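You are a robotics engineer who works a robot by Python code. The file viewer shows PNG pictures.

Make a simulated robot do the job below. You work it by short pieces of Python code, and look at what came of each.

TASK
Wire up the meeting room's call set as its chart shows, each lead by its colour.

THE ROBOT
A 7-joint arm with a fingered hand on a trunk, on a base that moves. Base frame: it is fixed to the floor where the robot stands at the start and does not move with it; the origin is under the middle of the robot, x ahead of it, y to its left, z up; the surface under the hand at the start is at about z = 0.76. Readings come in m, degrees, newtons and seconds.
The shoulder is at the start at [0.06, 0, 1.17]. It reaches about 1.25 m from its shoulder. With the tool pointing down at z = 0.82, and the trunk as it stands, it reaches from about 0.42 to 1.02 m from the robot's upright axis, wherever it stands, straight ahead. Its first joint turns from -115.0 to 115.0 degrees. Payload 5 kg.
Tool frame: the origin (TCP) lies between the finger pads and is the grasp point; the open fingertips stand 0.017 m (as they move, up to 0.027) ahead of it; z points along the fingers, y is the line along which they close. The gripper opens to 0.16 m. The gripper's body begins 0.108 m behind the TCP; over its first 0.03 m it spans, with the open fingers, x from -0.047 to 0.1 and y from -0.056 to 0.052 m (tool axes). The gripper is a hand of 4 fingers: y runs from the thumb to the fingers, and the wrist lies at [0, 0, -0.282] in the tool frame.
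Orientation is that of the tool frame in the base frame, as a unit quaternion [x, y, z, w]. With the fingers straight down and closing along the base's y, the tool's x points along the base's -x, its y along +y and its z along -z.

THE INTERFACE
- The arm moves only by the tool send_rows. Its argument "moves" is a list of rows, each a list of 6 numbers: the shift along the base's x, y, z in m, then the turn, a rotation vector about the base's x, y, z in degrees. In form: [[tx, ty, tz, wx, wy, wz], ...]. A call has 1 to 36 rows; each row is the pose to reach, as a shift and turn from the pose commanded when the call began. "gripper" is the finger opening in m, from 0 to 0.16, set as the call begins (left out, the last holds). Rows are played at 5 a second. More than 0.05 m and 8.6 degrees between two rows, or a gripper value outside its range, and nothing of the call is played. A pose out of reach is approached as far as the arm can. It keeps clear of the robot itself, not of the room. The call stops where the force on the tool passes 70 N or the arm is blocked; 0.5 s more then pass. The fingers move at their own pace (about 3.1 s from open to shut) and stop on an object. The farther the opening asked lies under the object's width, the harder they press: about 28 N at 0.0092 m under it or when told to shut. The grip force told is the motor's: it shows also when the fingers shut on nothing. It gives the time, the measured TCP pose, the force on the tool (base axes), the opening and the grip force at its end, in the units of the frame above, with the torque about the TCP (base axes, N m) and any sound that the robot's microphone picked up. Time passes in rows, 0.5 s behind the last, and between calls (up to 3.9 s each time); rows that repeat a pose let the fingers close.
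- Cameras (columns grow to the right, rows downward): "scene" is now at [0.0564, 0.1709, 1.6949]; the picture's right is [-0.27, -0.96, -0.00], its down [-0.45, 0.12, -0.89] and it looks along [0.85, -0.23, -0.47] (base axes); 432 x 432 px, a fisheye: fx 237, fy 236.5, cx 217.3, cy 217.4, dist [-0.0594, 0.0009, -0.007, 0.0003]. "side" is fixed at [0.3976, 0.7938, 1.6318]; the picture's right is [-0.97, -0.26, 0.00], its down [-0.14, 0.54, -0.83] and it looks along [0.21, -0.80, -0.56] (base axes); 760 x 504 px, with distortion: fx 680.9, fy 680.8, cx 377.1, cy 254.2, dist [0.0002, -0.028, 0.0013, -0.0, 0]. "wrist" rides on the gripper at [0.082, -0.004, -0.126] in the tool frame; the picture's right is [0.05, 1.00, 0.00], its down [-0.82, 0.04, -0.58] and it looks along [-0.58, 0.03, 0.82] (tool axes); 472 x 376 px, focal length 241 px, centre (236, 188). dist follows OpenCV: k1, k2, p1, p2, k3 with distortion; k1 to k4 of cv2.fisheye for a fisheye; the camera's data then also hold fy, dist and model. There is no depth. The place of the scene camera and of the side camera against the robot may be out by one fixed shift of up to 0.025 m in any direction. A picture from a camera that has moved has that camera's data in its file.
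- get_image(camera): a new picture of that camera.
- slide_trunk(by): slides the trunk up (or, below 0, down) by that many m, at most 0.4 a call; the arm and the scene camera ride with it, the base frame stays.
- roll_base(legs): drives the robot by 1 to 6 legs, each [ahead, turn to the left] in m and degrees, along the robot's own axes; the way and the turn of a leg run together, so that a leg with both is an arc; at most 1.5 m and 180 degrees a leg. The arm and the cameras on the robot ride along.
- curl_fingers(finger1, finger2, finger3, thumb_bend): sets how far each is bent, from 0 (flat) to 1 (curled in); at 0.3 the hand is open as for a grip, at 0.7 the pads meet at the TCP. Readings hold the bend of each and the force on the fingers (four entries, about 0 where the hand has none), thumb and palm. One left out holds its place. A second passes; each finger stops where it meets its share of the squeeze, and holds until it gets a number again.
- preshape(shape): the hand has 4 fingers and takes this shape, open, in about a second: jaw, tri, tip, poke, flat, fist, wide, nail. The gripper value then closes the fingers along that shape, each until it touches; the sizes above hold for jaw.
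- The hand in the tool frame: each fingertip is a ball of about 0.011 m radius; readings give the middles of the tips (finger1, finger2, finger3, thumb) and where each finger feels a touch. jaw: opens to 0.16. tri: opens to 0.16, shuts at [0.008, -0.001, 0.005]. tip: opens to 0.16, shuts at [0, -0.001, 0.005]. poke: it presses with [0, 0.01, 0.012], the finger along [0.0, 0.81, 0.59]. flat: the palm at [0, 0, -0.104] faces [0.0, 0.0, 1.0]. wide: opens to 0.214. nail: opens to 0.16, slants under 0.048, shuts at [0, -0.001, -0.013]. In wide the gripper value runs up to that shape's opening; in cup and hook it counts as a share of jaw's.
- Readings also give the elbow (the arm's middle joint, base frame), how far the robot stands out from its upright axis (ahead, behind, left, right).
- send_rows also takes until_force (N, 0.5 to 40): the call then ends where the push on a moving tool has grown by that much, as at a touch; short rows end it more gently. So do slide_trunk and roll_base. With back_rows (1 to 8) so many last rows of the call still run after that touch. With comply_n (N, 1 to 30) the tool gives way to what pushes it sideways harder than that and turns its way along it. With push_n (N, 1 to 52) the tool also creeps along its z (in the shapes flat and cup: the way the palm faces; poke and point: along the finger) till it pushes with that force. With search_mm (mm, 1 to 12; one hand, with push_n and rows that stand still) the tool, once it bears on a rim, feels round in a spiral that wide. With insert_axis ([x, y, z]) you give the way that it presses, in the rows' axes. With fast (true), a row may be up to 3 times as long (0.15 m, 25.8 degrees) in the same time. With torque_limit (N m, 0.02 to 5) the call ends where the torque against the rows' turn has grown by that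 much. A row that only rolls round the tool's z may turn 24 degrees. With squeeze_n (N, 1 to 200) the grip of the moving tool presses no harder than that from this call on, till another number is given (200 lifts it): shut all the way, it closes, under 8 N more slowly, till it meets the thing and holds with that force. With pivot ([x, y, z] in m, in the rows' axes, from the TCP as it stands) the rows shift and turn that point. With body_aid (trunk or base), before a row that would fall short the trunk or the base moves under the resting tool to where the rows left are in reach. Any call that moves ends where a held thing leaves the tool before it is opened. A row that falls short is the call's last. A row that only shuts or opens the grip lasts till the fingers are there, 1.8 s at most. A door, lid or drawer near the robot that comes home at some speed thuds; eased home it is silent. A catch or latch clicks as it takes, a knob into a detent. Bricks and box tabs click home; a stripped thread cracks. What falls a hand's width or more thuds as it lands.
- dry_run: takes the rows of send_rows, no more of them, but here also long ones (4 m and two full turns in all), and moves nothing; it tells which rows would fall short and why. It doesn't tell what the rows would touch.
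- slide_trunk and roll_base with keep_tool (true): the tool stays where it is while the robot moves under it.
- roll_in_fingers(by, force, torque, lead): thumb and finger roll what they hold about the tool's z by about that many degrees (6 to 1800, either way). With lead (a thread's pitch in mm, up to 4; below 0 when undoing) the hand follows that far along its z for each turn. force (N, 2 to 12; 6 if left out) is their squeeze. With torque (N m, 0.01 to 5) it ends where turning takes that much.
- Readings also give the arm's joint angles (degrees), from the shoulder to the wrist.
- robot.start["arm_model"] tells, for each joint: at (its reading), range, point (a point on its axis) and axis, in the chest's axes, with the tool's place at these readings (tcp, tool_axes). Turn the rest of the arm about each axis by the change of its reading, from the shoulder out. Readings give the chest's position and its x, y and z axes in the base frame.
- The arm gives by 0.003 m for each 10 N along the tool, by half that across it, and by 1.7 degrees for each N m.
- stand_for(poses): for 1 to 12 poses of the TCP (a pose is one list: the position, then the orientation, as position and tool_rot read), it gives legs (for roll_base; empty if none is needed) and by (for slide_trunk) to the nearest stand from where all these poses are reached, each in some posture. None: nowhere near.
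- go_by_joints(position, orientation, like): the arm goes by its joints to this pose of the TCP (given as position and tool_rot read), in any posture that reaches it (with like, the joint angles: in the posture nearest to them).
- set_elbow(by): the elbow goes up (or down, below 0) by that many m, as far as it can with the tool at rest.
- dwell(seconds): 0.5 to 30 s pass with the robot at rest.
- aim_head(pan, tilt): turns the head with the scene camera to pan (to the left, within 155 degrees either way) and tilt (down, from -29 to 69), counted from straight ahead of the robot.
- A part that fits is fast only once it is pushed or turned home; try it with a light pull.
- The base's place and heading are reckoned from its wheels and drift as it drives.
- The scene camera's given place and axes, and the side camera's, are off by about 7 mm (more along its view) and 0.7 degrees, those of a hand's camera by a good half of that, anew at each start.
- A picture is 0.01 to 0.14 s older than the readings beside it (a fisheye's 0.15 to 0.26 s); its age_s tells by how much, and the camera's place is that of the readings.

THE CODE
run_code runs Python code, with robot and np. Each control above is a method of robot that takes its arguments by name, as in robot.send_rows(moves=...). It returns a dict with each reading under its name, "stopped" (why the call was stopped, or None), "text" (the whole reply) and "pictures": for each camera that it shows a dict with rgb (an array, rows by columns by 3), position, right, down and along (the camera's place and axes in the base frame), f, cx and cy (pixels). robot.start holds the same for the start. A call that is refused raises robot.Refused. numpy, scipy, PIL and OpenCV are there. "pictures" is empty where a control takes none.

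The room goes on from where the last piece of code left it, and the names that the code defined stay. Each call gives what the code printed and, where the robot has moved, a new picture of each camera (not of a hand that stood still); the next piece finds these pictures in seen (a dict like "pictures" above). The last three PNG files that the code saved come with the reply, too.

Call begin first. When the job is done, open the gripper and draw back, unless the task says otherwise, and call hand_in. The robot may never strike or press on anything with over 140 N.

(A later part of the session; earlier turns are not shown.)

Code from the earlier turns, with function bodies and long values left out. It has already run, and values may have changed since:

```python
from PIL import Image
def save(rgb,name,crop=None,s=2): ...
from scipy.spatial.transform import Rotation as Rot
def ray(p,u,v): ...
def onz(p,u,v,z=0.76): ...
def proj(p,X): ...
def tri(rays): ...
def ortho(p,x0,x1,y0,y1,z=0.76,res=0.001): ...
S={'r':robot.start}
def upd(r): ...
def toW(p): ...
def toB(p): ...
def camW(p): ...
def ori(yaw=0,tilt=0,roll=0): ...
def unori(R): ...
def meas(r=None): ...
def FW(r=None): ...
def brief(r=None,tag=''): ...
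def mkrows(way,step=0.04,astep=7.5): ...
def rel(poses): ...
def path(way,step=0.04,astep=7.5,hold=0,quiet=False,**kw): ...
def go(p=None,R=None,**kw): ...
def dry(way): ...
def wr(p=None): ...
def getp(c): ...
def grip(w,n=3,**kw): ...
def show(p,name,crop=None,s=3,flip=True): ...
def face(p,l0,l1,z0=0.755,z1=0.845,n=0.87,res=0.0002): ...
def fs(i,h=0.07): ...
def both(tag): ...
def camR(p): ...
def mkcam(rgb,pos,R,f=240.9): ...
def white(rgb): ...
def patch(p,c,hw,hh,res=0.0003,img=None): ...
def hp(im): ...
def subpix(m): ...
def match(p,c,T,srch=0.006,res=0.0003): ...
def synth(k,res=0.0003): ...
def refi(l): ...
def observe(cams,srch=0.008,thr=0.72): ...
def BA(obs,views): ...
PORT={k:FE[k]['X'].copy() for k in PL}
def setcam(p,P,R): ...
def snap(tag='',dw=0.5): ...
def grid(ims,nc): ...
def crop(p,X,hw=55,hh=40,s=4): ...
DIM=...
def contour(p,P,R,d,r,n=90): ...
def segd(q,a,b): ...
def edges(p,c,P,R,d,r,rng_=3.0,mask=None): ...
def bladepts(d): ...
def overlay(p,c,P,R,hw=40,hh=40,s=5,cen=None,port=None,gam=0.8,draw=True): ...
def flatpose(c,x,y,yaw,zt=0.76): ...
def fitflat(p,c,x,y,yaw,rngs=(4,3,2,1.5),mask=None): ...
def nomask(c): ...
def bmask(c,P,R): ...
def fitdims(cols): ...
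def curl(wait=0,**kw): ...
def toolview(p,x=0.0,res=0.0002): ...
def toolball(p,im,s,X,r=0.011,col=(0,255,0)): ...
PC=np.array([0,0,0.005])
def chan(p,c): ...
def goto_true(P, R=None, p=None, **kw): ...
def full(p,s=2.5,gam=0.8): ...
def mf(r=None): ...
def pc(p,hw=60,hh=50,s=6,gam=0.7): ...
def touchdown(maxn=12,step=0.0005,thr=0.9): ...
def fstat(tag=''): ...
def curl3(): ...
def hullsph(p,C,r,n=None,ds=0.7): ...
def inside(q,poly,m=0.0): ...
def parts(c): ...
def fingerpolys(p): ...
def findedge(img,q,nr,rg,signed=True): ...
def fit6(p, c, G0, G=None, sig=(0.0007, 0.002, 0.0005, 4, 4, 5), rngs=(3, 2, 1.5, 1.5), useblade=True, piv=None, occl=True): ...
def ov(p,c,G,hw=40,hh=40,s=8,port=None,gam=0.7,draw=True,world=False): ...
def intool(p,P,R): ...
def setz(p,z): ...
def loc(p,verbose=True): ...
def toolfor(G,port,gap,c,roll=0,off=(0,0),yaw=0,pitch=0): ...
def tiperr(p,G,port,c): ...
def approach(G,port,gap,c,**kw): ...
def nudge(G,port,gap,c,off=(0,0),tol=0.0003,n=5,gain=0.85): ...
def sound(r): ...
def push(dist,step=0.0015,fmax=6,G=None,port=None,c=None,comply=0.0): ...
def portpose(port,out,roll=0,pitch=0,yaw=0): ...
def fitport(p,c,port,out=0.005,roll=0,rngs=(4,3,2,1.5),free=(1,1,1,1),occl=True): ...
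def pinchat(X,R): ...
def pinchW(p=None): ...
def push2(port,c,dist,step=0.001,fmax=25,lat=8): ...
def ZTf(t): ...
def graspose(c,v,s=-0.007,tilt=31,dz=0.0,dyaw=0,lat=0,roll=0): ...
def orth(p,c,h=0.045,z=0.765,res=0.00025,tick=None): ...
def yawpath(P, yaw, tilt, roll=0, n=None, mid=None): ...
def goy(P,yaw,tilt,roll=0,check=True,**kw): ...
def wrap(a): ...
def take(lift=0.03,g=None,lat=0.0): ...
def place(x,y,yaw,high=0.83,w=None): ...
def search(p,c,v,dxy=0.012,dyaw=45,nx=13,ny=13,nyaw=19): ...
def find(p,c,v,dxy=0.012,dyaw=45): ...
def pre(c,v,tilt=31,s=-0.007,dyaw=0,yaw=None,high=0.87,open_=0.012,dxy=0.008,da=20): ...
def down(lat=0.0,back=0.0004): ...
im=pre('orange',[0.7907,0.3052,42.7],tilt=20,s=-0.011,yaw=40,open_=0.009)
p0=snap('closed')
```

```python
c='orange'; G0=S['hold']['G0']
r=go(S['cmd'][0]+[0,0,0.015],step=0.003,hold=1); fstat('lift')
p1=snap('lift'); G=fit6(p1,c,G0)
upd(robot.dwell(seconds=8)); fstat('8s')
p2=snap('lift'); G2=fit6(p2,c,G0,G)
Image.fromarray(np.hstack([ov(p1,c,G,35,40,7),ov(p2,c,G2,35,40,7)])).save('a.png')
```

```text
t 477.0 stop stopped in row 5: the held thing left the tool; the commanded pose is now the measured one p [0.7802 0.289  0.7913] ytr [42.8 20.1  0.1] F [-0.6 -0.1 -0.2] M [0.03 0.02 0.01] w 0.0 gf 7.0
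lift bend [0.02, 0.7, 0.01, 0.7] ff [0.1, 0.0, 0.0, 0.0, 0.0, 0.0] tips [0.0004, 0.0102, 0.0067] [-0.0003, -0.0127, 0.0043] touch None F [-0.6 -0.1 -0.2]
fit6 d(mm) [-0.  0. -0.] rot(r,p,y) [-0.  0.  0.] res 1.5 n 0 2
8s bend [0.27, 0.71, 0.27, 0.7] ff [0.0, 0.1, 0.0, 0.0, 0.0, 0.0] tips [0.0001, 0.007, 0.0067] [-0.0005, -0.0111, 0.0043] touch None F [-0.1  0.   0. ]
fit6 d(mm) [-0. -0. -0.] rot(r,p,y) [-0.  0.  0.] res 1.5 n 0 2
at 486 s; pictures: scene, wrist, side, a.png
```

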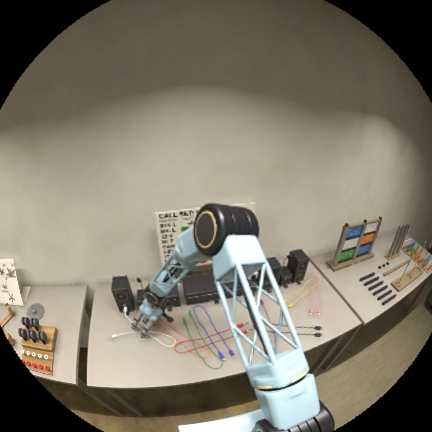

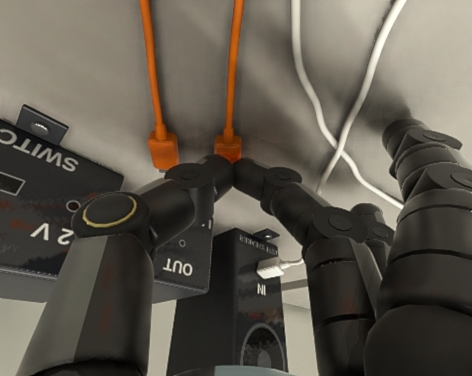

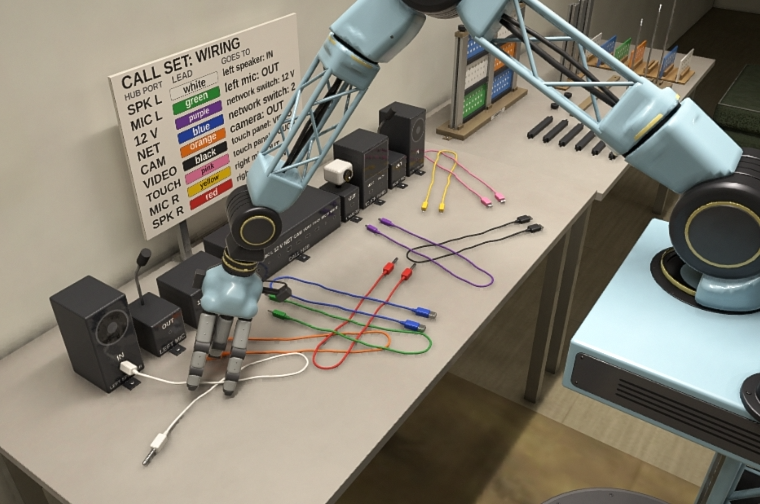

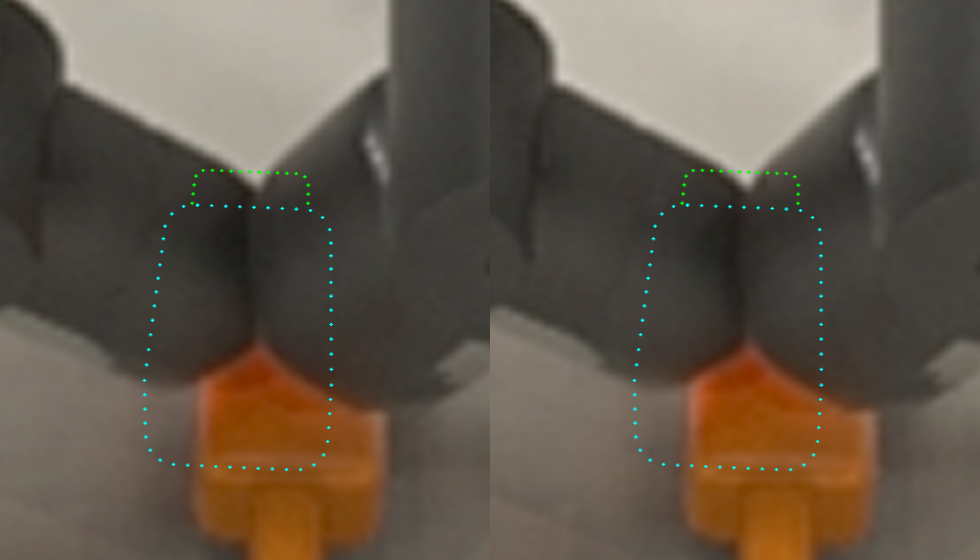

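```python
go(S['cmd'][0]+[0,0,0.02],quiet=True)
im=pre('orange',[0.793,0.301,42.7],tilt=22,s=-0.011,yaw=40,open_=0.008)
down(back=0)
for k in range(8):
    r=go(S['cmd'][0]+[0,0,-0.0007],hold=3,quiet=True); print(k,meas()[0][2].round(4),mf().round(1),r['finger forces'],r['fingertips'][1],r['fingertips'][3])
    if mf()[2]>8: break
grip(0.0,1,squeeze_n=6); fstat()
for k in range(3): upd(robot.dwell(seconds=1)); fstat()
p0=snap('closed'); print(meas()[0])
r=go(S['cmd'][0]+[0,0,0.006],step=0.001,hold=1); fstat('lift')
r=go(S['cmd'][0]+[0,0,0.012],step=0.003,hold=1); fstat('lift')
p1=snap('lift')
Image.fromarray(np.hstack([pc(p0),pc(p1)])).save('a.png')
```

```text
pre [ 0.7969  0.3001 40.9124] 0.08 80 w 0.0239
pre2 [ 0.7971  0.2997 40.9967] 0.13 80
touchdown 4 [0.7836 0.2876 0.781 ] [ 0.31 -0.12  2.14] [0.1, 0.0, 0.2, 0.1, 2.5, 0.1] [None, None, None, [0.0076, -0.0284, 0.0187]]
down [ 0.7983  0.2996 40.8139] 0.12 80 pinch in plug frame [-16.6   0.5  10.2]
0 0.7797 [ 0.6 -0.1  2.9] [0.1, 0.0, 0.0, 0.0, 1.9, 0.1] [-0.0002, 0.0218, 0.0054] [-0.0011, -0.0252, 0.0024]
1 0.7796 [0.4 0.6 3.4] [0.0, 0.0, 0.0, 0.0, 3.8, 0.0] [-0.0002, 0.0218, 0.0054] [0.0005, -0.0251, 0.004]
2 0.7796 [-0.2  0.3  5.2] [0.0, 0.1, 0.1, 0.0, 5.6, 0.0] [-0.0002, 0.0218, 0.0054] [0.0005, -0.0251, 0.004]
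3 0.7796 [-0.6 -0.8  7.4] [0.1, 0.0, 0.0, 0.1, 7.5, 0.1] [-0.0002, 0.0218, 0.0054] [0.0005, -0.0251, 0.004]
4 0.7794 [-1.2 -0.1  9.8] [0.0, 0.0, 0.0, 0.1, 9.4, 0.0] [-0.0002, 0.0218, 0.0054] [0.0001, -0.0243, 0.0045]
 bend [0.14, 0.68, 0.15, 0.65] ff [0.8, 4.2, 0.0, 0.0, 11.9, 0.0] tips [-0.0003, 0.0152, 0.0061] [0.0001, -0.0206, 0.0041] touch [[0.0333, 0.109, 0.0079], [0.0003, 0.0063, 0.0066], None, [0.0065, -0.0199, 0.0148]] F [ 1.  -2.2  9.3]
 bend [0.19, 0.68, 0.15, 0.66] ff [2.7, 4.6, 0.0, 0.1, 10.6, 0.0] tips [-0.0003, 0.0152, 0.0061] [0.0001, -0.0206, 0.0041] touch [[0.0349, 0.1046, 0.0072], [0.0017, 0.0057, 0.0078], None, [0.0049, -0.0188, 0.0142]] F [ 1.3 -0.6  8.9]
 bend [0.21, 0.68, 0.15, 0.65] ff [3.2, 4.3, 0.1, 0.1, 9.9, 0.0] tips [-0.0003, 0.0152, 0.0061] [0.0001, -0.0206, 0.0041] touch [[0.0336, 0.1025, 0.0091], [0.0011, 0.0065, 0.0085], None, [0.0047, -0.0176, 0.0143]] F [ 0.  -0.5  8.8]
 bend [0.21, 0.68, 0.15, 0.65] ff [3.2, 4.5, 0.0, 0.1, 10.0, 0.0] tips [-0.0003, 0.0152, 0.0061] [0.0001, -0.0206, 0.0041] touch [[0.0336, 0.1017, 0.0094], [0.0007, 0.0062, 0.0083], None, [0.0051, -0.0189, 0.0142]] F [ 0.2 -0.2  9. ]
[0.7839 0.2886 0.7805]
 t 509.4 stop None p [0.7828 0.2889 0.7813] ytr [41.  21.9  0.5] F [-0.6  0.1  1.2] M [ 0.1   0.13 -0.02] w 0.0147 gf 6.0
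lift bend [0.24, 0.68, 0.15, 0.66] ff [1.4, 4.6, 0.0, 0.1, 4.4, 0.0] tips [-0.0003, 0.0152, 0.0061] [0.0007, -0.0199, 0.0031] touch [[0.0342, 0.098, 0.0109], [0.0007, 0.0061, 0.0079], None, [0.0012, -0.0105, 0.008]] F [-0.6  0.1  1.2]
 t 510.9 stop None p [0.7836 0.2878 0.7942] ytr [41.1 22.   0.2] F [-0.3 -0.3  0.2] M [-0.02 -0.01  0.01] w 0.0123 gf 3.1
lift bend [0.14, 0.68, 0.11, 0.67] ff [0.0, 2.5, 0.0, 0.1, 2.3, 0.0] tips [-0.0003, 0.0152, 0.0061] [-0.0002, -0.0209, 0.0033] touch [None, [0.001, 0.0075, 0.0077], None, [0.0021, -0.0099, 0.0086]] F [-0.3 -0.3  0.2]
at 511 s; pictures: scene, wrist, side, a.png
```

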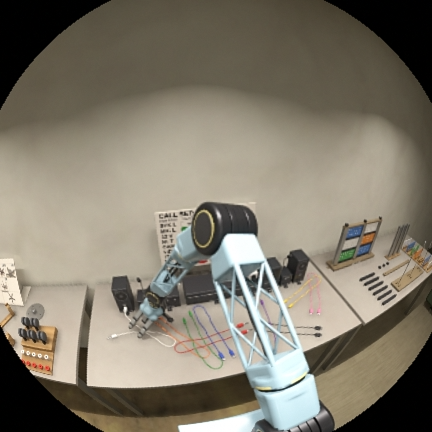

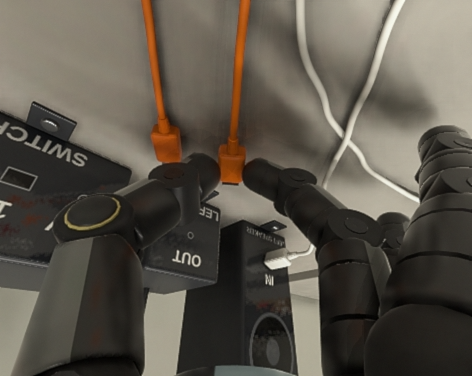

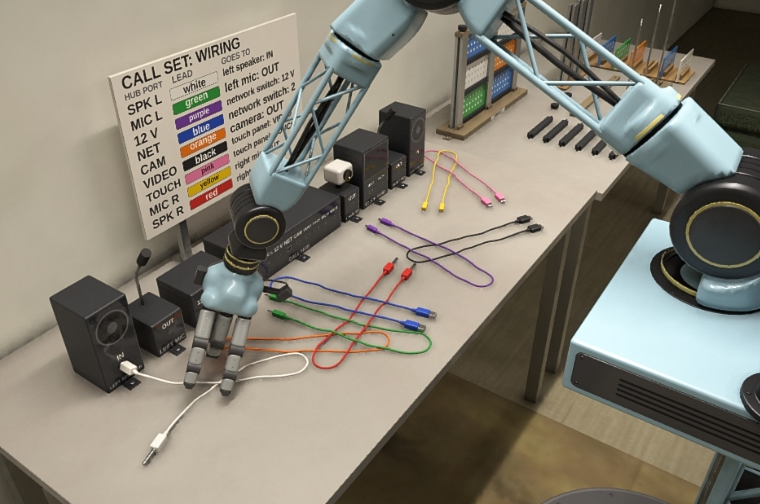

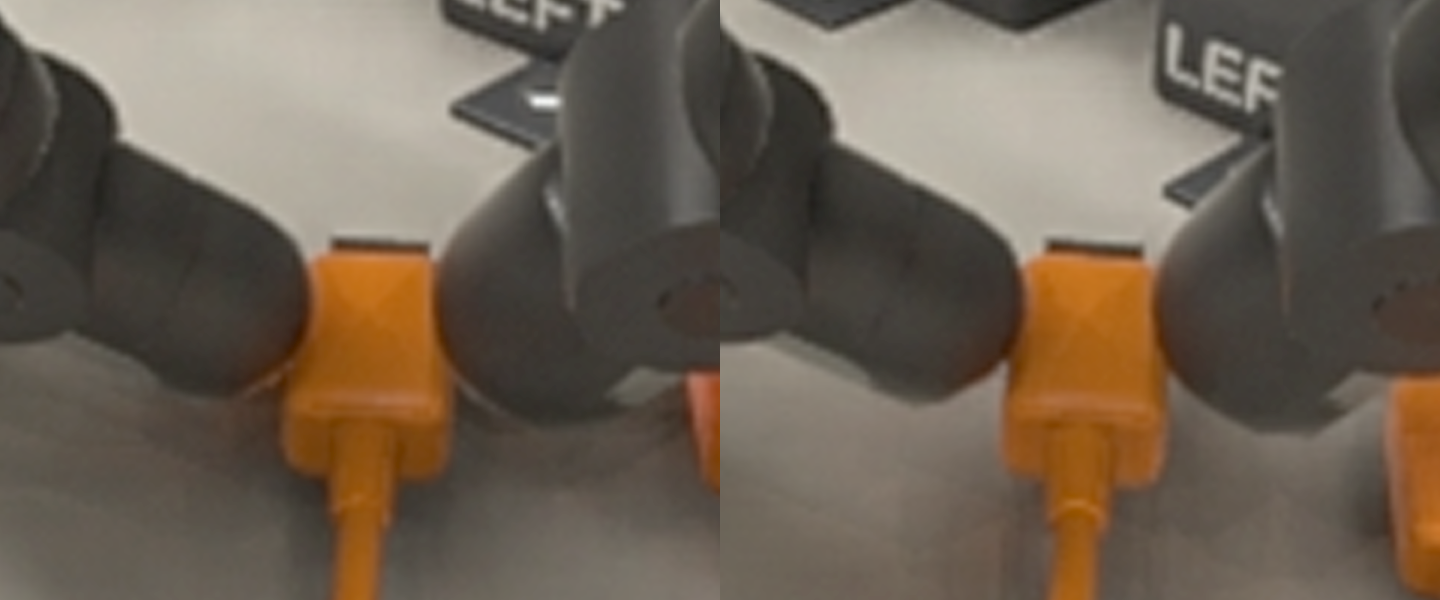

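```python
G0=S['hold']['G0']; G=fit6(p1,c,G0,useblade=False)
for k in range(3):
    upd(robot.dwell(seconds=6)); fstat(); p2=snap('lift'); G=fit6(p2,c,G0,G,useblade=False)
Image.fromarray(np.hstack([ov(p1,c,G,35,40,7),ov(p2,c,G,35,40,7)])).save('a.png')
```

```text
fit6 d(mm) [-0.23 -0.76  0.17] rot(r,p,y) [ 2.3 -1.1  0.8] res 0.14 n 61 0
 bend [0.14, 0.68, 0.15, 0.67] ff [0.0, 2.5, 0.0, 0.0, 2.4, 0.1] tips [-0.0003, 0.0152, 0.0061] [-0.0002, -0.0209, 0.0033] touch [None, [0.0007, 0.0079, 0.0078], None, [0.0017, -0.0103, 0.0084]] F [-0.1 -0.  -0.1]
fit6 d(mm) [-0.3  -0.87  0.32] rot(r,p,y) [ 2.  -0.9 -0.4] res 0.1 n 60 0
 bend [0.14, 0.67, 0.15, 0.67] ff [0.1, 2.3, 0.0, 0.0, 2.2, 0.0] tips [0.0003, 0.0156, 0.0077] [-0.0002, -0.0209, 0.0033] touch [None, [0.0012, 0.007, 0.0089], None, [0.0013, -0.0097, 0.0086]] F [-0.1 -0.  -0. ]
fit6 d(mm) [-0.09  0.09 -0.16] rot(r,p,y) [-1.1 -0.8  1.8] res 0.1 n 64 0
 bend [0.14, 0.67, 0.15, 0.67] ff [0.1, 2.1, 0.1, 0.0, 2.2, 0.1] tips [0.0003, 0.0156, 0.0077] [-0.0002, -0.0209, 0.0033] touch [None, [0.0013, 0.0072, 0.0096], None, [0.0009, -0.0098, 0.0091]] F [-0.1 -0.  -0.1]
fit6 d(mm) [-0.05  0.15 -0.19] rot(r,p,y) [-0.9 -0.9  2.2] res 0.1 n 66 0
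at 531 s; pictures: scene, wrist, side, a.png
```

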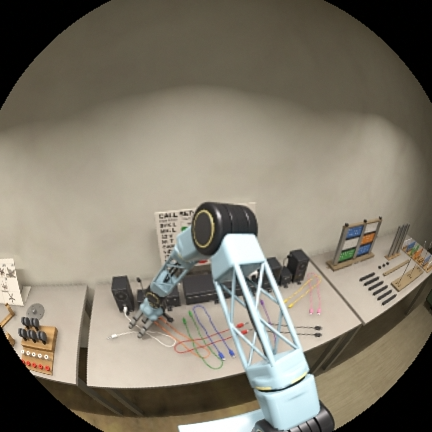

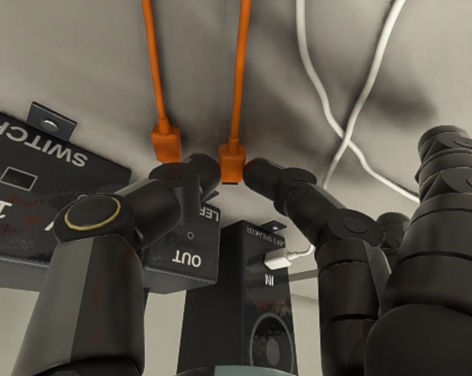

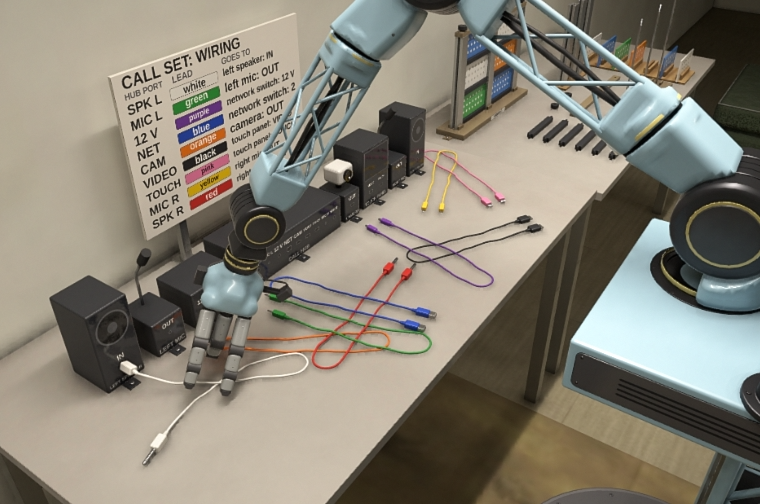

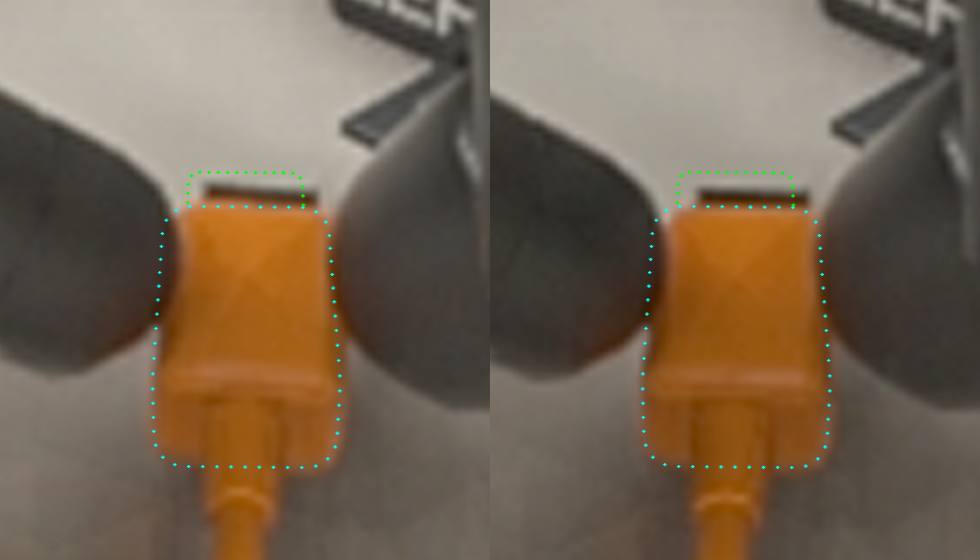

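```python
def carry(x,y,yaw,z=0.803,G=None,w=None,step=0.01):
    G=G or S['hold']['G0']; c=S['hold']['c']
    Pp,Rp=flatpose(c,x,y,yaw); R=Rp*G[1].inv(); P=Pp-R.apply(G[0]); a=unori(R)
    cur=(S['cmd'][1]*G[1]).as_euler('ZYX',degrees=True)[0]; ty=S['yaw']+wrap(yaw-cur) if w is None else w
    ty=a[0]+360*np.round((ty-a[0])/360)
    if z>S['cmd'][0][2]+0.002:
        r=go(np.r_[S['cmd'][0][:2],z],step=0.006,quiet=True)
        if r['stopped']: raise Exception(r['stopped'])
    r=goy(np.r_[P[:2],z],ty,a[1],a[2],step=step,astep=3,quiet=True)
    if r['stopped']: raise Exception(r['stopped'])
    return P,R
def laydown(P,R,open_=0.012):
    c=S['hold']['c']
    go(P+[0,0,0.003],R,step=0.006,hold=3,quiet=True); touchdown(12,0.0007)
    grip(DIM[c][1]+open_,2); go(S['cmd'][0]+[0,0,0.035],step=0.008,quiet=True)
carry(0.66,0.36,70); pm=snap('mid'); fstat()
P,R=carry(0.50,0.33,100); p2=snap('end'); fstat()
Image.fromarray(np.hstack([pc(pm),pc(p2)])).save('a.png')
laydown(P,R)
```

```text
bend [0.14, 0.67, 0.15, 0.67] ff [0.0, 2.2, 0.0, 0.0, 2.1, 0.1] tips [0.0, 0.0146, 0.0065] [-0.0002, -0.0209, 0.0033] touch [None, [0.0015, 0.0072, 0.0089], None, [0.0017, -0.0095, 0.0097]] F [-0.5  0.2 -0.3]
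 bend [0.14, 0.67, 0.15, 0.67] ff [0.0, 2.1, 0.0, 0.0, 2.1, 0.0] tips [0.0, 0.0146, 0.0065] [-0.0002, -0.0209, 0.0033] touch [None, [0.0007, 0.0072, 0.0089], None, [0.0018, -0.0102, 0.009]] F [ 0.3 -0.1  0. ]
touchdown 2 [0.5032 0.3113 0.7796] [-0.11 -0.05  1.91] [0.1, 4.8, 0.0, 0.1, 5.4, 0.1] [None, [0.0013, 0.007, 0.0073], None, [0.0018, -0.0115, 0.0101]]
at 548 s; pictures: scene, wrist, side, a.png
```

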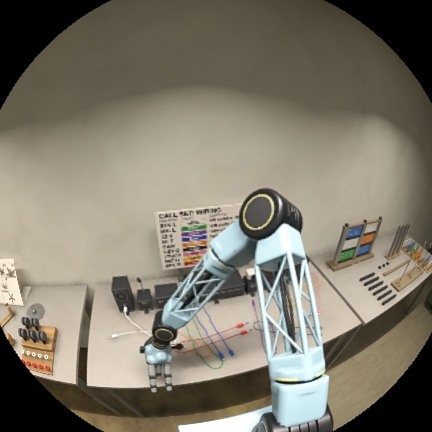

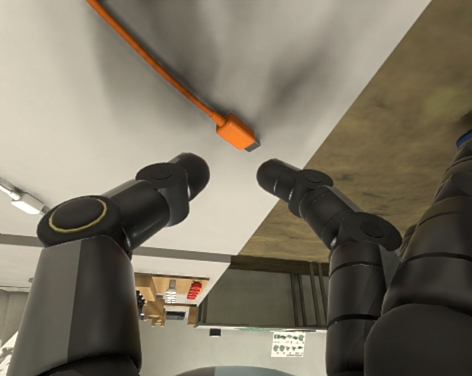

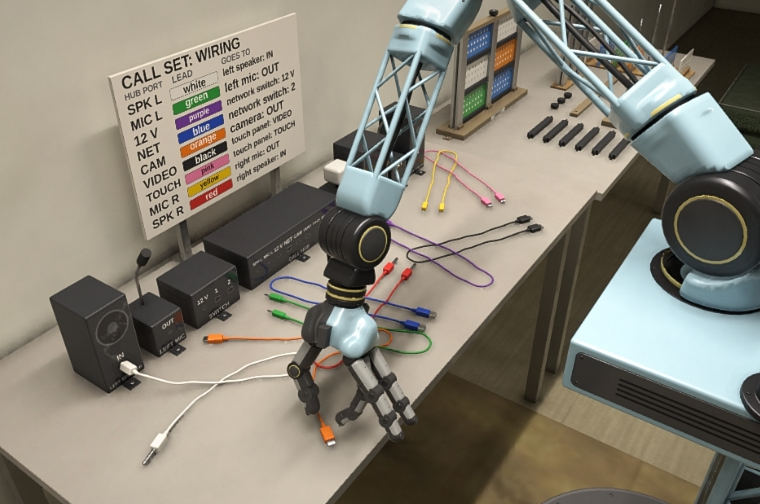

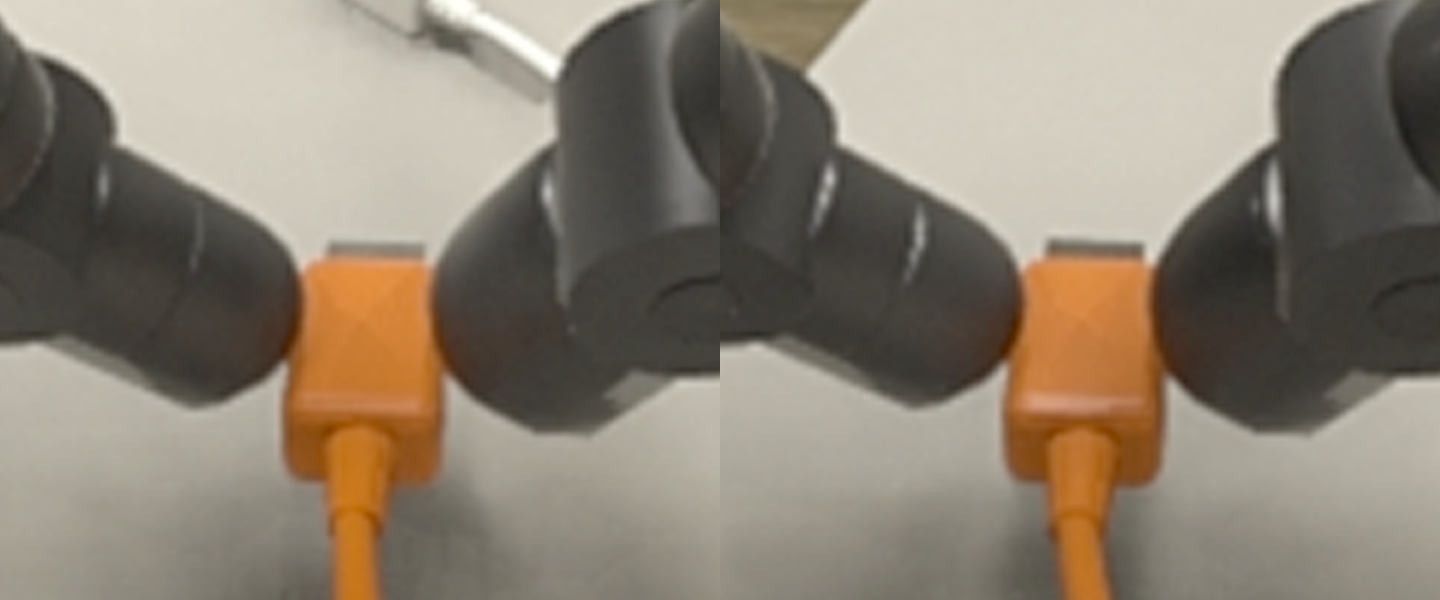

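```python
def down(lat=0.0,tol=0.0008):
    d=S['pre']; c,v,tilt,s,dyaw,p=[d[k] for k in('c','v','tilt','s','dyaw','p')]
    P,R=graspose(c,v,s,tilt,0.012,dyaw,lat); goto_true(P,R,step=0.008,hold=1,p=p,quiet=True)
    p=snap('pre2'); v,e,n=fitflat(p,c,*v,rngs=(3,2,1.5))
    P,R=graspose(c,v,s,tilt,0.0015,dyaw,lat); goto_true(P,None,step=0.004,hold=3,p=p,quiet=True)
    if mf()[2]>3: print('early contact',mf(),S['r'].get('touch')); raise Exception('early contact')
    for it in range(3):
        f=touchdown(10); zc=meas()[0][2]
        if zc>ZTf(tilt)+0.0022: print('stands high',zc); raise Exception('stands high')
        pa=snap('down'); setz(pa,ZTf(tilt)-0.0002); va,e,n=fitflat(pa,c,*v,rngs=(3,2,1.5)); G0=intool(pa,*flatpose(c,*va))
        pin=G0[1].inv().apply(PC-G0[0]); err=np.array([pin[0]+DIM[c][0]+s,pin[1]-lat,0])
        print('down',va,round(e,2),n,'s %.1f lat %.1f h %.1f'%(-(pin[0]+DIM[c][0])*1000,pin[1]*1000,pin[2]*1000))
        if (abs(err[0])<tol and abs(err[1])<0.0013) or it==2: break
        go(S['cmd'][0]+[0,0,0.002],quiet=True); go(S['cmd'][0]-Rot.from_euler('z',va[2],degrees=True).apply(err),quiet=True); go(S['cmd'][0]+[0,0,-0.001],quiet=True)
    S['hold']=dict(c=c,G0=G0,G=G0,pa=pa)
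def close(press=7,sq=5,lift=0.02):
    h=S['hold']; c=h['c']
    go(S['cmd'][0]+[0,0,0.0006],quiet=True); grip(DIM[c][1]+0.0005,2,squeeze_n=sq)
    for k in range(10):
        go(S['cmd'][0]+[0,0,-0.0007],hold=3,quiet=True)
        if mf()[2]>press: break
    grip(0.0,1,squeeze_n=sq); upd(robot.dwell(seconds=1.5)); fstat('closed')
    r=go(S['cmd'][0]+[0,0,0.006],step=0.001,hold=1,quiet=True)
    if not r['stopped']: r=go(S['cmd'][0]+[0,0,lift],step=0.003,hold=1,quiet=True)
    fstat('lift'); p1=snap('lift'); h['p1']=p1
    if r['stopped'] or S['r']['finger forces'][1]<0.8: print('NOT HELD'); h['held']=False; return np.hstack([pc(h['pa']),pc(p1)])
    h['held']=True; G=fit6(p1,c,h['G0']); h['G']=G
    fb=G[1].inv().apply(np.array(p1['tips'][1])*[0,1,1]-G[0])+[DIM[c][0],0,0]; tb=G[1].inv().apply(np.array(p1['tips'][3])*[0,1,1]-G[0])+[DIM[c][0],0,0]
    print('balls from rear centre (mm)',(fb*1000).round(1),(tb*1000).round(1),'hand vs plug ytr',unori(G[1].inv()).round(1))
    return np.hstack([ov(h['pa'],c,h['G0'],35,35,7),ov(p1,c,G,35,35,7)])
DIM['orange'][3]=DIM['pink'][3]=0.0095
im=pre('orange',[0.8202,0.272,41.7],tilt=20,s=-0.0005,dyaw=9,yaw=50,open_=0.009,high=0.85)
Image.fromarray(im).save('a.png')
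down(); Image.fromarray(close()).save('b.png')
```

```text
pre [ 0.8261  0.265  37.9719] 0.21 80 w 0.0254
touchdown 4 [0.8033 0.2471 0.7802] [0.36 0.21 1.66] [0.1, 0.0, 0.0, 0.0, 1.0, 0.0] [None, None, None, [0.0078, -0.0291, 0.0189]]
down [ 0.8264  0.265  37.7911] 0.19 80 s 0.6 lat 0.2 h 9.9
touchdown 2 [0.8047 0.2472 0.7804] [-0.1  -0.85  3.07] [0.0, 0.1, 0.1, 0.0, 3.6, 0.0] [None, None, None, [0.0085, -0.0277, 0.0192]]
down [ 0.8264  0.2658 37.7993] 0.21 80 s -0.6 lat -0.6 h 9.9
closed bend [0.18, 0.68, 0.16, 0.66] ff [0.0, 2.6, 0.0, 0.1, 7.3, 0.0] tips [-0.0001, 0.016, 0.0054] [-0.0005, -0.0208, 0.0038] touch [None, [0.0017, 0.008, 0.0069], None, [0.0044, -0.018, 0.0155]] F [0.5 0.2 7.7]
 t 577.6 stop stopped in row 4: the held thing left the tool; the commanded pose is now the measured one p [0.8046 0.2471 0.7898] ytr [47.1 20.  -0. ] F [-1.   0.2  0.3] M [ 0.02 -0.02  0.01] w 0.0037 gf 0.0
lift bend [0.02, 0.69, 0.02, 0.69] ff [0.0, 0.1, 0.0, 0.0, 0.1, 0.1] tips [-0.0003, 0.0118, 0.0059] [0.0, -0.0146, 0.0045] touch None F [-1.   0.2  0.3]
NOT HELD
at 578 s; pictures: scene, wrist, side, a.png, b.png
```

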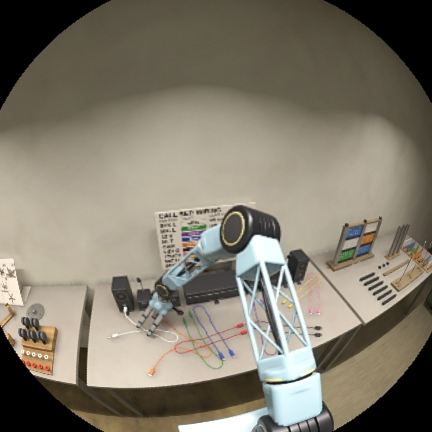

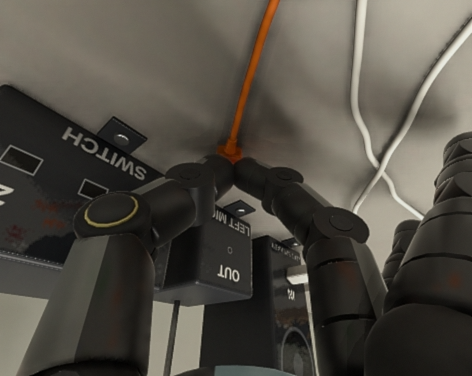

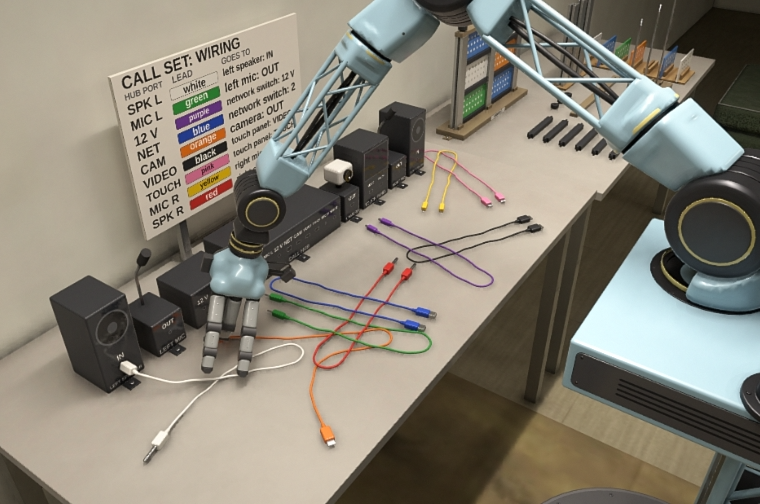

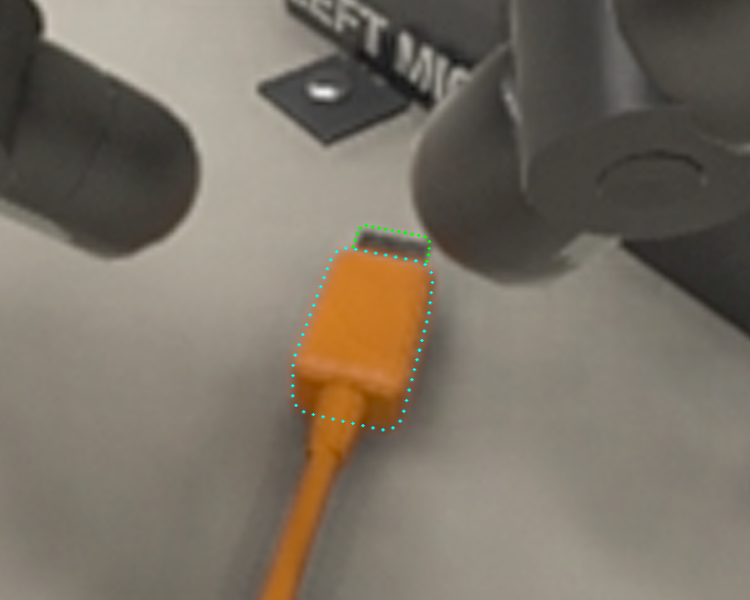

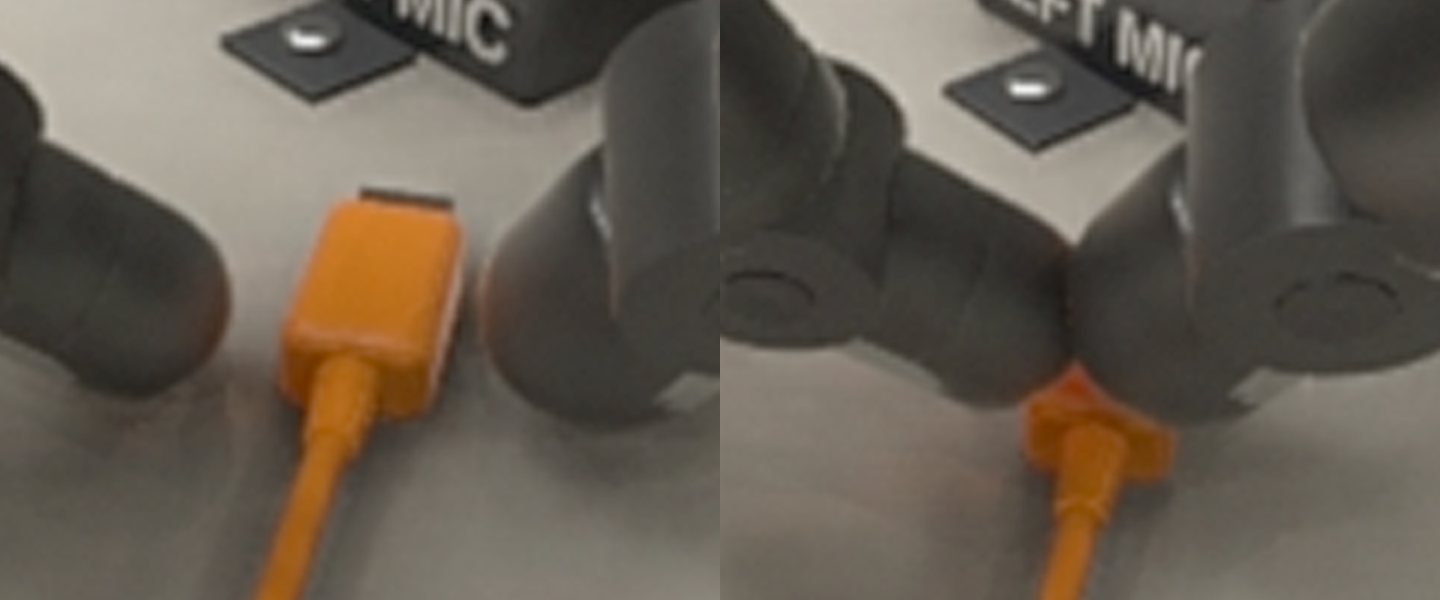

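```python
BOX={'LS':(.379,.459,.932,0),'LM':(.279,.349,.836,0),'LMhead':(.300,.328,.95,.008),'SW':(.134,.254,.846,0),'HUB':(-.206,.104,.846,0),'CAM':(-.281,-.221,.833,0),'CAMhead':(-.278,-.224,.89,.002),'TP':(-.406,-.296,.902,0),'RM':(-.491,-.421,.836,0),'RMhead':(-.470,-.442,.95,.008),'RS':(-.586,-.506,.932,0)}
def handpts(w=0.015,f3='flat'):
    y2=w/2+.0105; yt=-w/2-.0125; ch={}
    ch['f2']=[((0,y2,.006),.0105),((0,y2+.0185,-.015),.012),((0,y2+.033,-.051),.0135),((0,.04,-.105),.014)]
    ch['th']=[((0,yt,.004),.0125),((0,yt-.009,-.019),.0145),((0,yt-.033,-.052),.0185),((0,-.035,-.115),.019)]
    for nm,x in(('f1',.03),('f3',-.03)):
        if nm=='f3' and f3=='curl': ch[nm]=[((x,-.025,-.053),.0105),((x,-.003,-.0385),.012),((x,.033,-.048),.0135),((x,.04,-.105),.014)]
        else:
            ch[nm]=[((x,.125,-.015),.0115),((x,.085,-.06),.0135),((x,.04,-.105),.014)]
            ch[nm+'b']=[((x,.104,.004),.0115),((x,.082,-.055),.0135)]
    ch['palm']=[((-.027,.035,-.125),.02),((-.027,-.036,-.125),.02),((.03,-.036,-.125),.02),((.03,.035,-.125),.02)]
    ch['cam']=[((.05,0,-.16),.015),((.083,0,-.127),.02)]
    ch['wrist']=[((0,0,-.17),.04),((0,0,-.282),.055)]
    out=[]
    for nm,L in ch.items():
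        for (a,ra),(b,rb) in zip(L[:-1],L[1:]):
            for t in np.linspace(0,1,7): out.append((nm,np.array(a)*(1-t)+np.array(b)*t,ra*(1-t)+rb*t))
    return out
SEATED={'LS':'white'}
def clear(P,R,w=0.015,f3='flat',skip=None,top=3,quiet=False):
    H=handpts(w,f3); X=P+R.apply(np.array([h[1] for h in H])); rr=np.array([h[2] for h in H]); res={}
    bx={k:(np.array([.8651+.0042*(a+b)/2+dn,a,.7]),np.array([1.0,b,t])) for k,(a,b,t,dn) in BOX.items()}
    for k,c in SEATED.items():
        if k!=skip:
            d=DIM[c]; bx['plug'+k]=(PORT[k]-[.028,d[1]/2+.0002,d[2]/2],PORT[k]+[0,d[1]/2+.0002,d[2]/2]); bx['rel'+k]=(PORT[k]-[.04,.0025,.0025],PORT[k]+[0,.0025,.0025])
    for k,(lo,hi) in bx.items():
        q=np.maximum(lo-X,X-hi); d=np.linalg.norm(np.maximum(q,0),axis=1)+np.minimum(q.max(1),0)-rr; j=d.argmin(); res[k+':'+H[j][0]]=round(d[j]*1000,1)
    o=sorted(res.items(),key=lambda x:x[1])[:top]
    if not quiet: print('clearance mm',o)
    return o[0][1]
go(S['cmd'][0]+[0,0,0.02],quiet=True)
im=pre('orange',[0.828,0.264,37],tilt=20,s=-0.006,dyaw=0,yaw=40,open_=0.009,high=0.83)
v=S['pre']['v']
for t in (4,10,20): clear(*graspose('orange',v,-0.006,t),0.025)
Image.fromarray(im).save('a.png')
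```

```text
pre [ 0.8273  0.2627 40.2225] 0.1 80 w 0.0233
clearance mm [('SW:th', np.float64(2.1)), ('LMhead:palm', np.float64(43.7)), ('LM:th', np.float64(50.6))]
clearance mm [('SW:th', np.float64(6.6)), ('LM:th', np.float64(50.7)), ('LMhead:palm', np.float64(57.5))]
clearance mm [('SW:th', np.float64(13.9)), ('LM:th', np.float64(50.9)), ('LMhead:th', np.float64(72.5))]
at 582 s; pictures: scene, wrist, side, a.png
```

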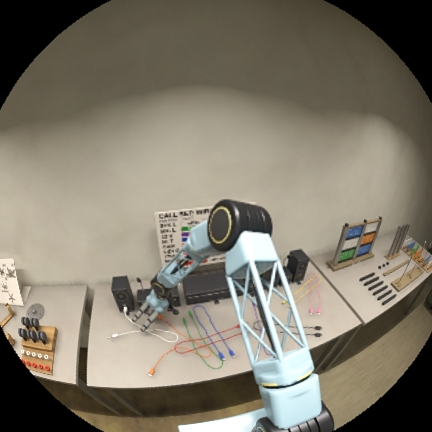

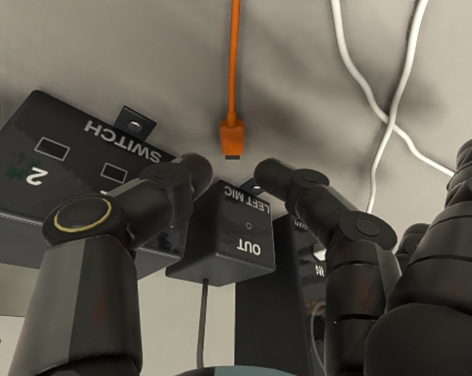

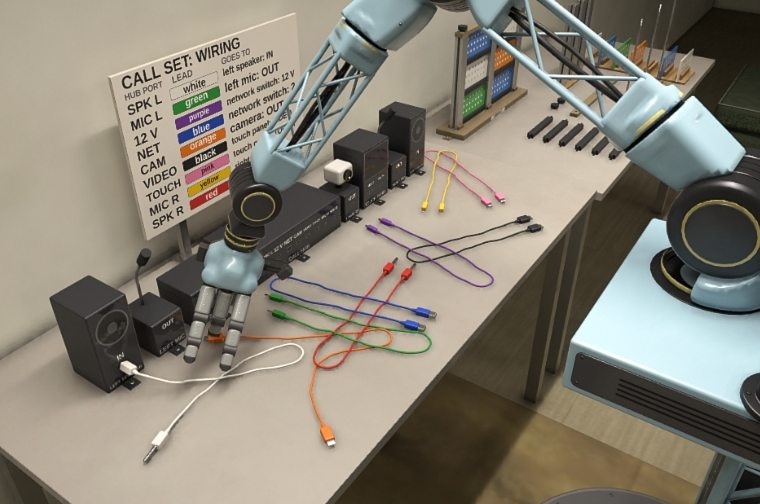

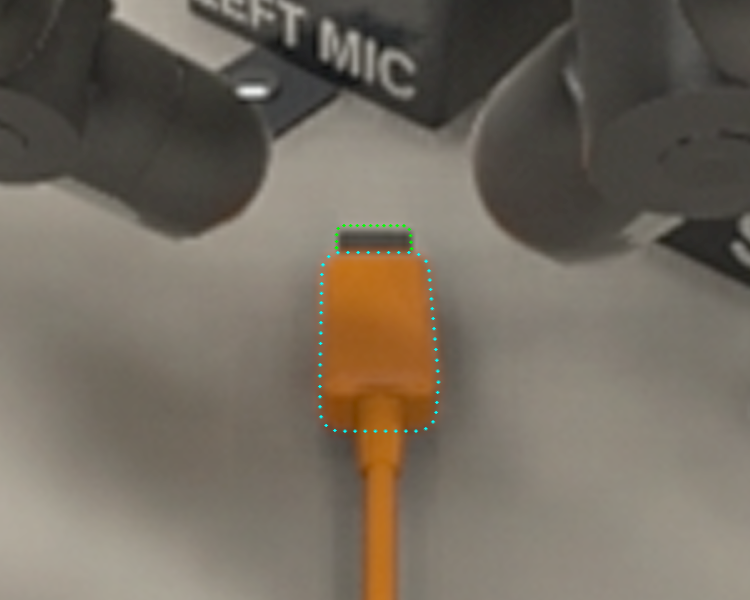

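```python
clear(*graspose('orange',v,-0.004,5),0.025)
im=pre('orange',v,tilt=5,s=-0.004,dyaw=0,yaw=40,open_=0.009,high=0.83)
down(); Image.fromarray(close(press=5,sq=6)).save('b.png')
```

```text
clearance mm [('SW:th', np.float64(4.4)), ('LMhead:palm', np.float64(48.0)), ('LM:th', np.float64(52.6))]
pre [ 0.8267  0.263  40.0109] 0.09 80 w 0.0233
touchdown 2 [0.8089 0.2485 0.7793] [-0.07  0.13  1.2 ] [0.0, 0.0, 0.0, 0.1, 1.1, 0.0] [None, None, None, [0.008, -0.0284, 0.0187]]
down [ 0.8269  0.2633 39.9225] 0.1 81 s -4.7 lat 0.8 h 8.7
closed bend [0.22, 0.67, 0.27, 0.66] ff [0.1, 4.5, 0.1, 0.0, 7.9, 0.1] tips [-0.0001, 0.0168, 0.0062] [0.0001, -0.0187, 0.0036] touch [None, [0.0002, 0.0077, 0.0062], None, [0.0033, -0.0136, 0.0117]] F [ 0.6 -1.   3.5]
lift bend [0.26, 0.67, 0.27, 0.66] ff [0.0, 5.0, 0.1, 0.0, 4.7, 0.0] tips [-0.0001, 0.0168, 0.0062] [0.0001, -0.0187, 0.0036] touch [None, [-0.0002, 0.0076, 0.007], None, [0.0001, -0.0087, 0.0065]] F [-0.2  0.8 -0.3]
fit6 d(mm) [0.77 1.15 0.88] rot(r,p,y) [ 0.6  2.2 -2.1] res 0.1 n 57 36
balls from rear centre (mm) [ 3.5 16.4  6.4] [  4.6 -19.    9.4] hand vs plug ytr [ 2.3  7.1 -0.6]
at 604 s; pictures: scene, wrist, side, b.png
```

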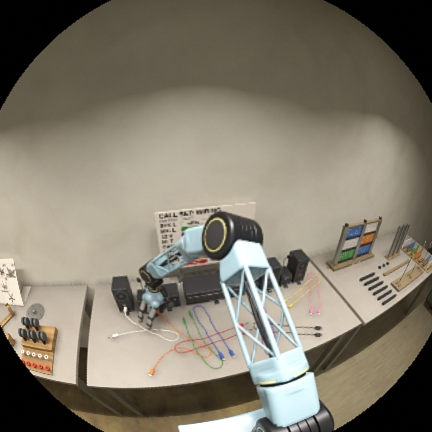

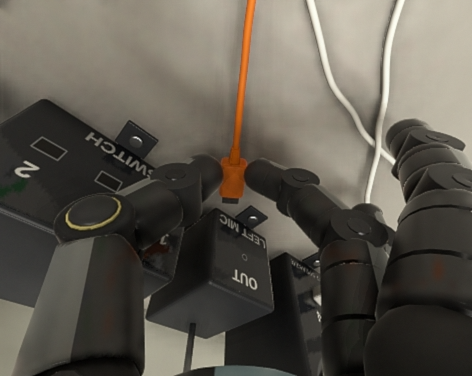

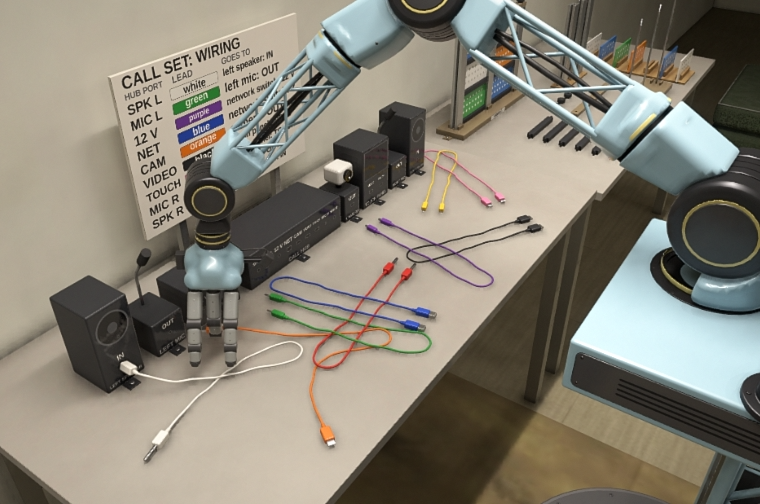

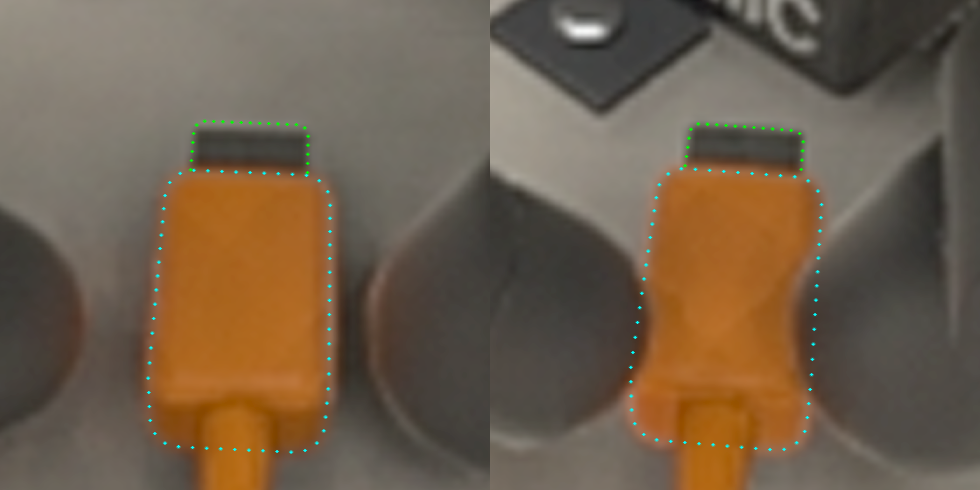

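```python
go(S['cmd'][0]+[-0.025,-0.005,0.003],step=0.008,quiet=True)
carry(0.70,0.33,60,z=0.805)
P,R=carry(0.565,0.365,92,z=0.805); fstat(); laydown(P,R)
p=snap('pre'); v,e,n=find(p,'orange',[0.565,0.365,100],0.015,50); print(v,e,n)
im=pre('orange',v,tilt=4,s=-0.0005,dyaw=9,yaw=100,open_=0.009,high=0.81)
Image.fromarray(im).save('a.png')
down(); Image.fromarray(close(press=5,sq=6)).save('b.png')
```

```text
bend [0.26, 0.67, 0.27, 0.66] ff [0.0, 4.8, 0.0, 0.0, 4.5, 0.0] tips [-0.0001, 0.0168, 0.0062] [0.0001, -0.0187, 0.0036] touch [None, [0.0002, 0.007, 0.007], None, [0.0006, -0.0092, 0.0065]] F [-0.9 -0.2 -1.1]
touchdown 3 [0.5643 0.3426 0.7787] [0.11 0.24 1.38] [0.1, 5.0, 0.1, 0.1, 6.2, 0.0] [None, [-0.0001, 0.0075, 0.0066], None, [0.0015, -0.0116, 0.0087]]
[ 0.5641  0.3667 95.84  ] 0.06372767381393732 80
pre [ 0.5637  0.3656 95.7868] 0.1 80 w 0.0255
touchdown 4 [0.5664 0.3387 0.7786] [-0.23 -0.24  2.08] [0.0, 0.0, 0.0, 0.0, 2.3, 0.0] [None, None, None, [0.0076, -0.027, 0.0183]]
down [ 0.5629  0.3663 95.9265] 0.13 80 s 0.2 lat -0.6 h 8.6
closed bend [0.25, 0.67, 0.27, 0.66] ff [0.1, 5.0, 0.0, 0.1, 9.2, 0.0] tips [0.0007, 0.016, 0.0068] [0.0001, -0.02, 0.0038] touch [None, [0.0012, 0.0075, 0.0056], None, [0.003, -0.0151, 0.0128]] F [1.4 0.5 4.2]
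lift bend [0.25, 0.67, 0.27, 0.66] ff [0.0, 5.1, 0.1, 0.0, 4.7, 0.0] tips [0.0007, 0.016, 0.0068] [0.0001, -0.02, 0.0038] touch [None, [0.0, 0.0075, 0.0067], None, [0.0001, -0.0088, 0.0064]] F [-0.5  1.2  0.3]
fit6 d(mm) [ 0.83 -0.49  0.61] rot(r,p,y) [2.  2.  4.6] res 0.12 n 62 36
balls from rear centre (mm) [-2.  15.8  5.5] [  0.4 -20.    9.9] hand vs plug ytr [ 4.3  5.9 -2.4]
at 643 s; pictures: scene, wrist, side, a.png, b.png
```

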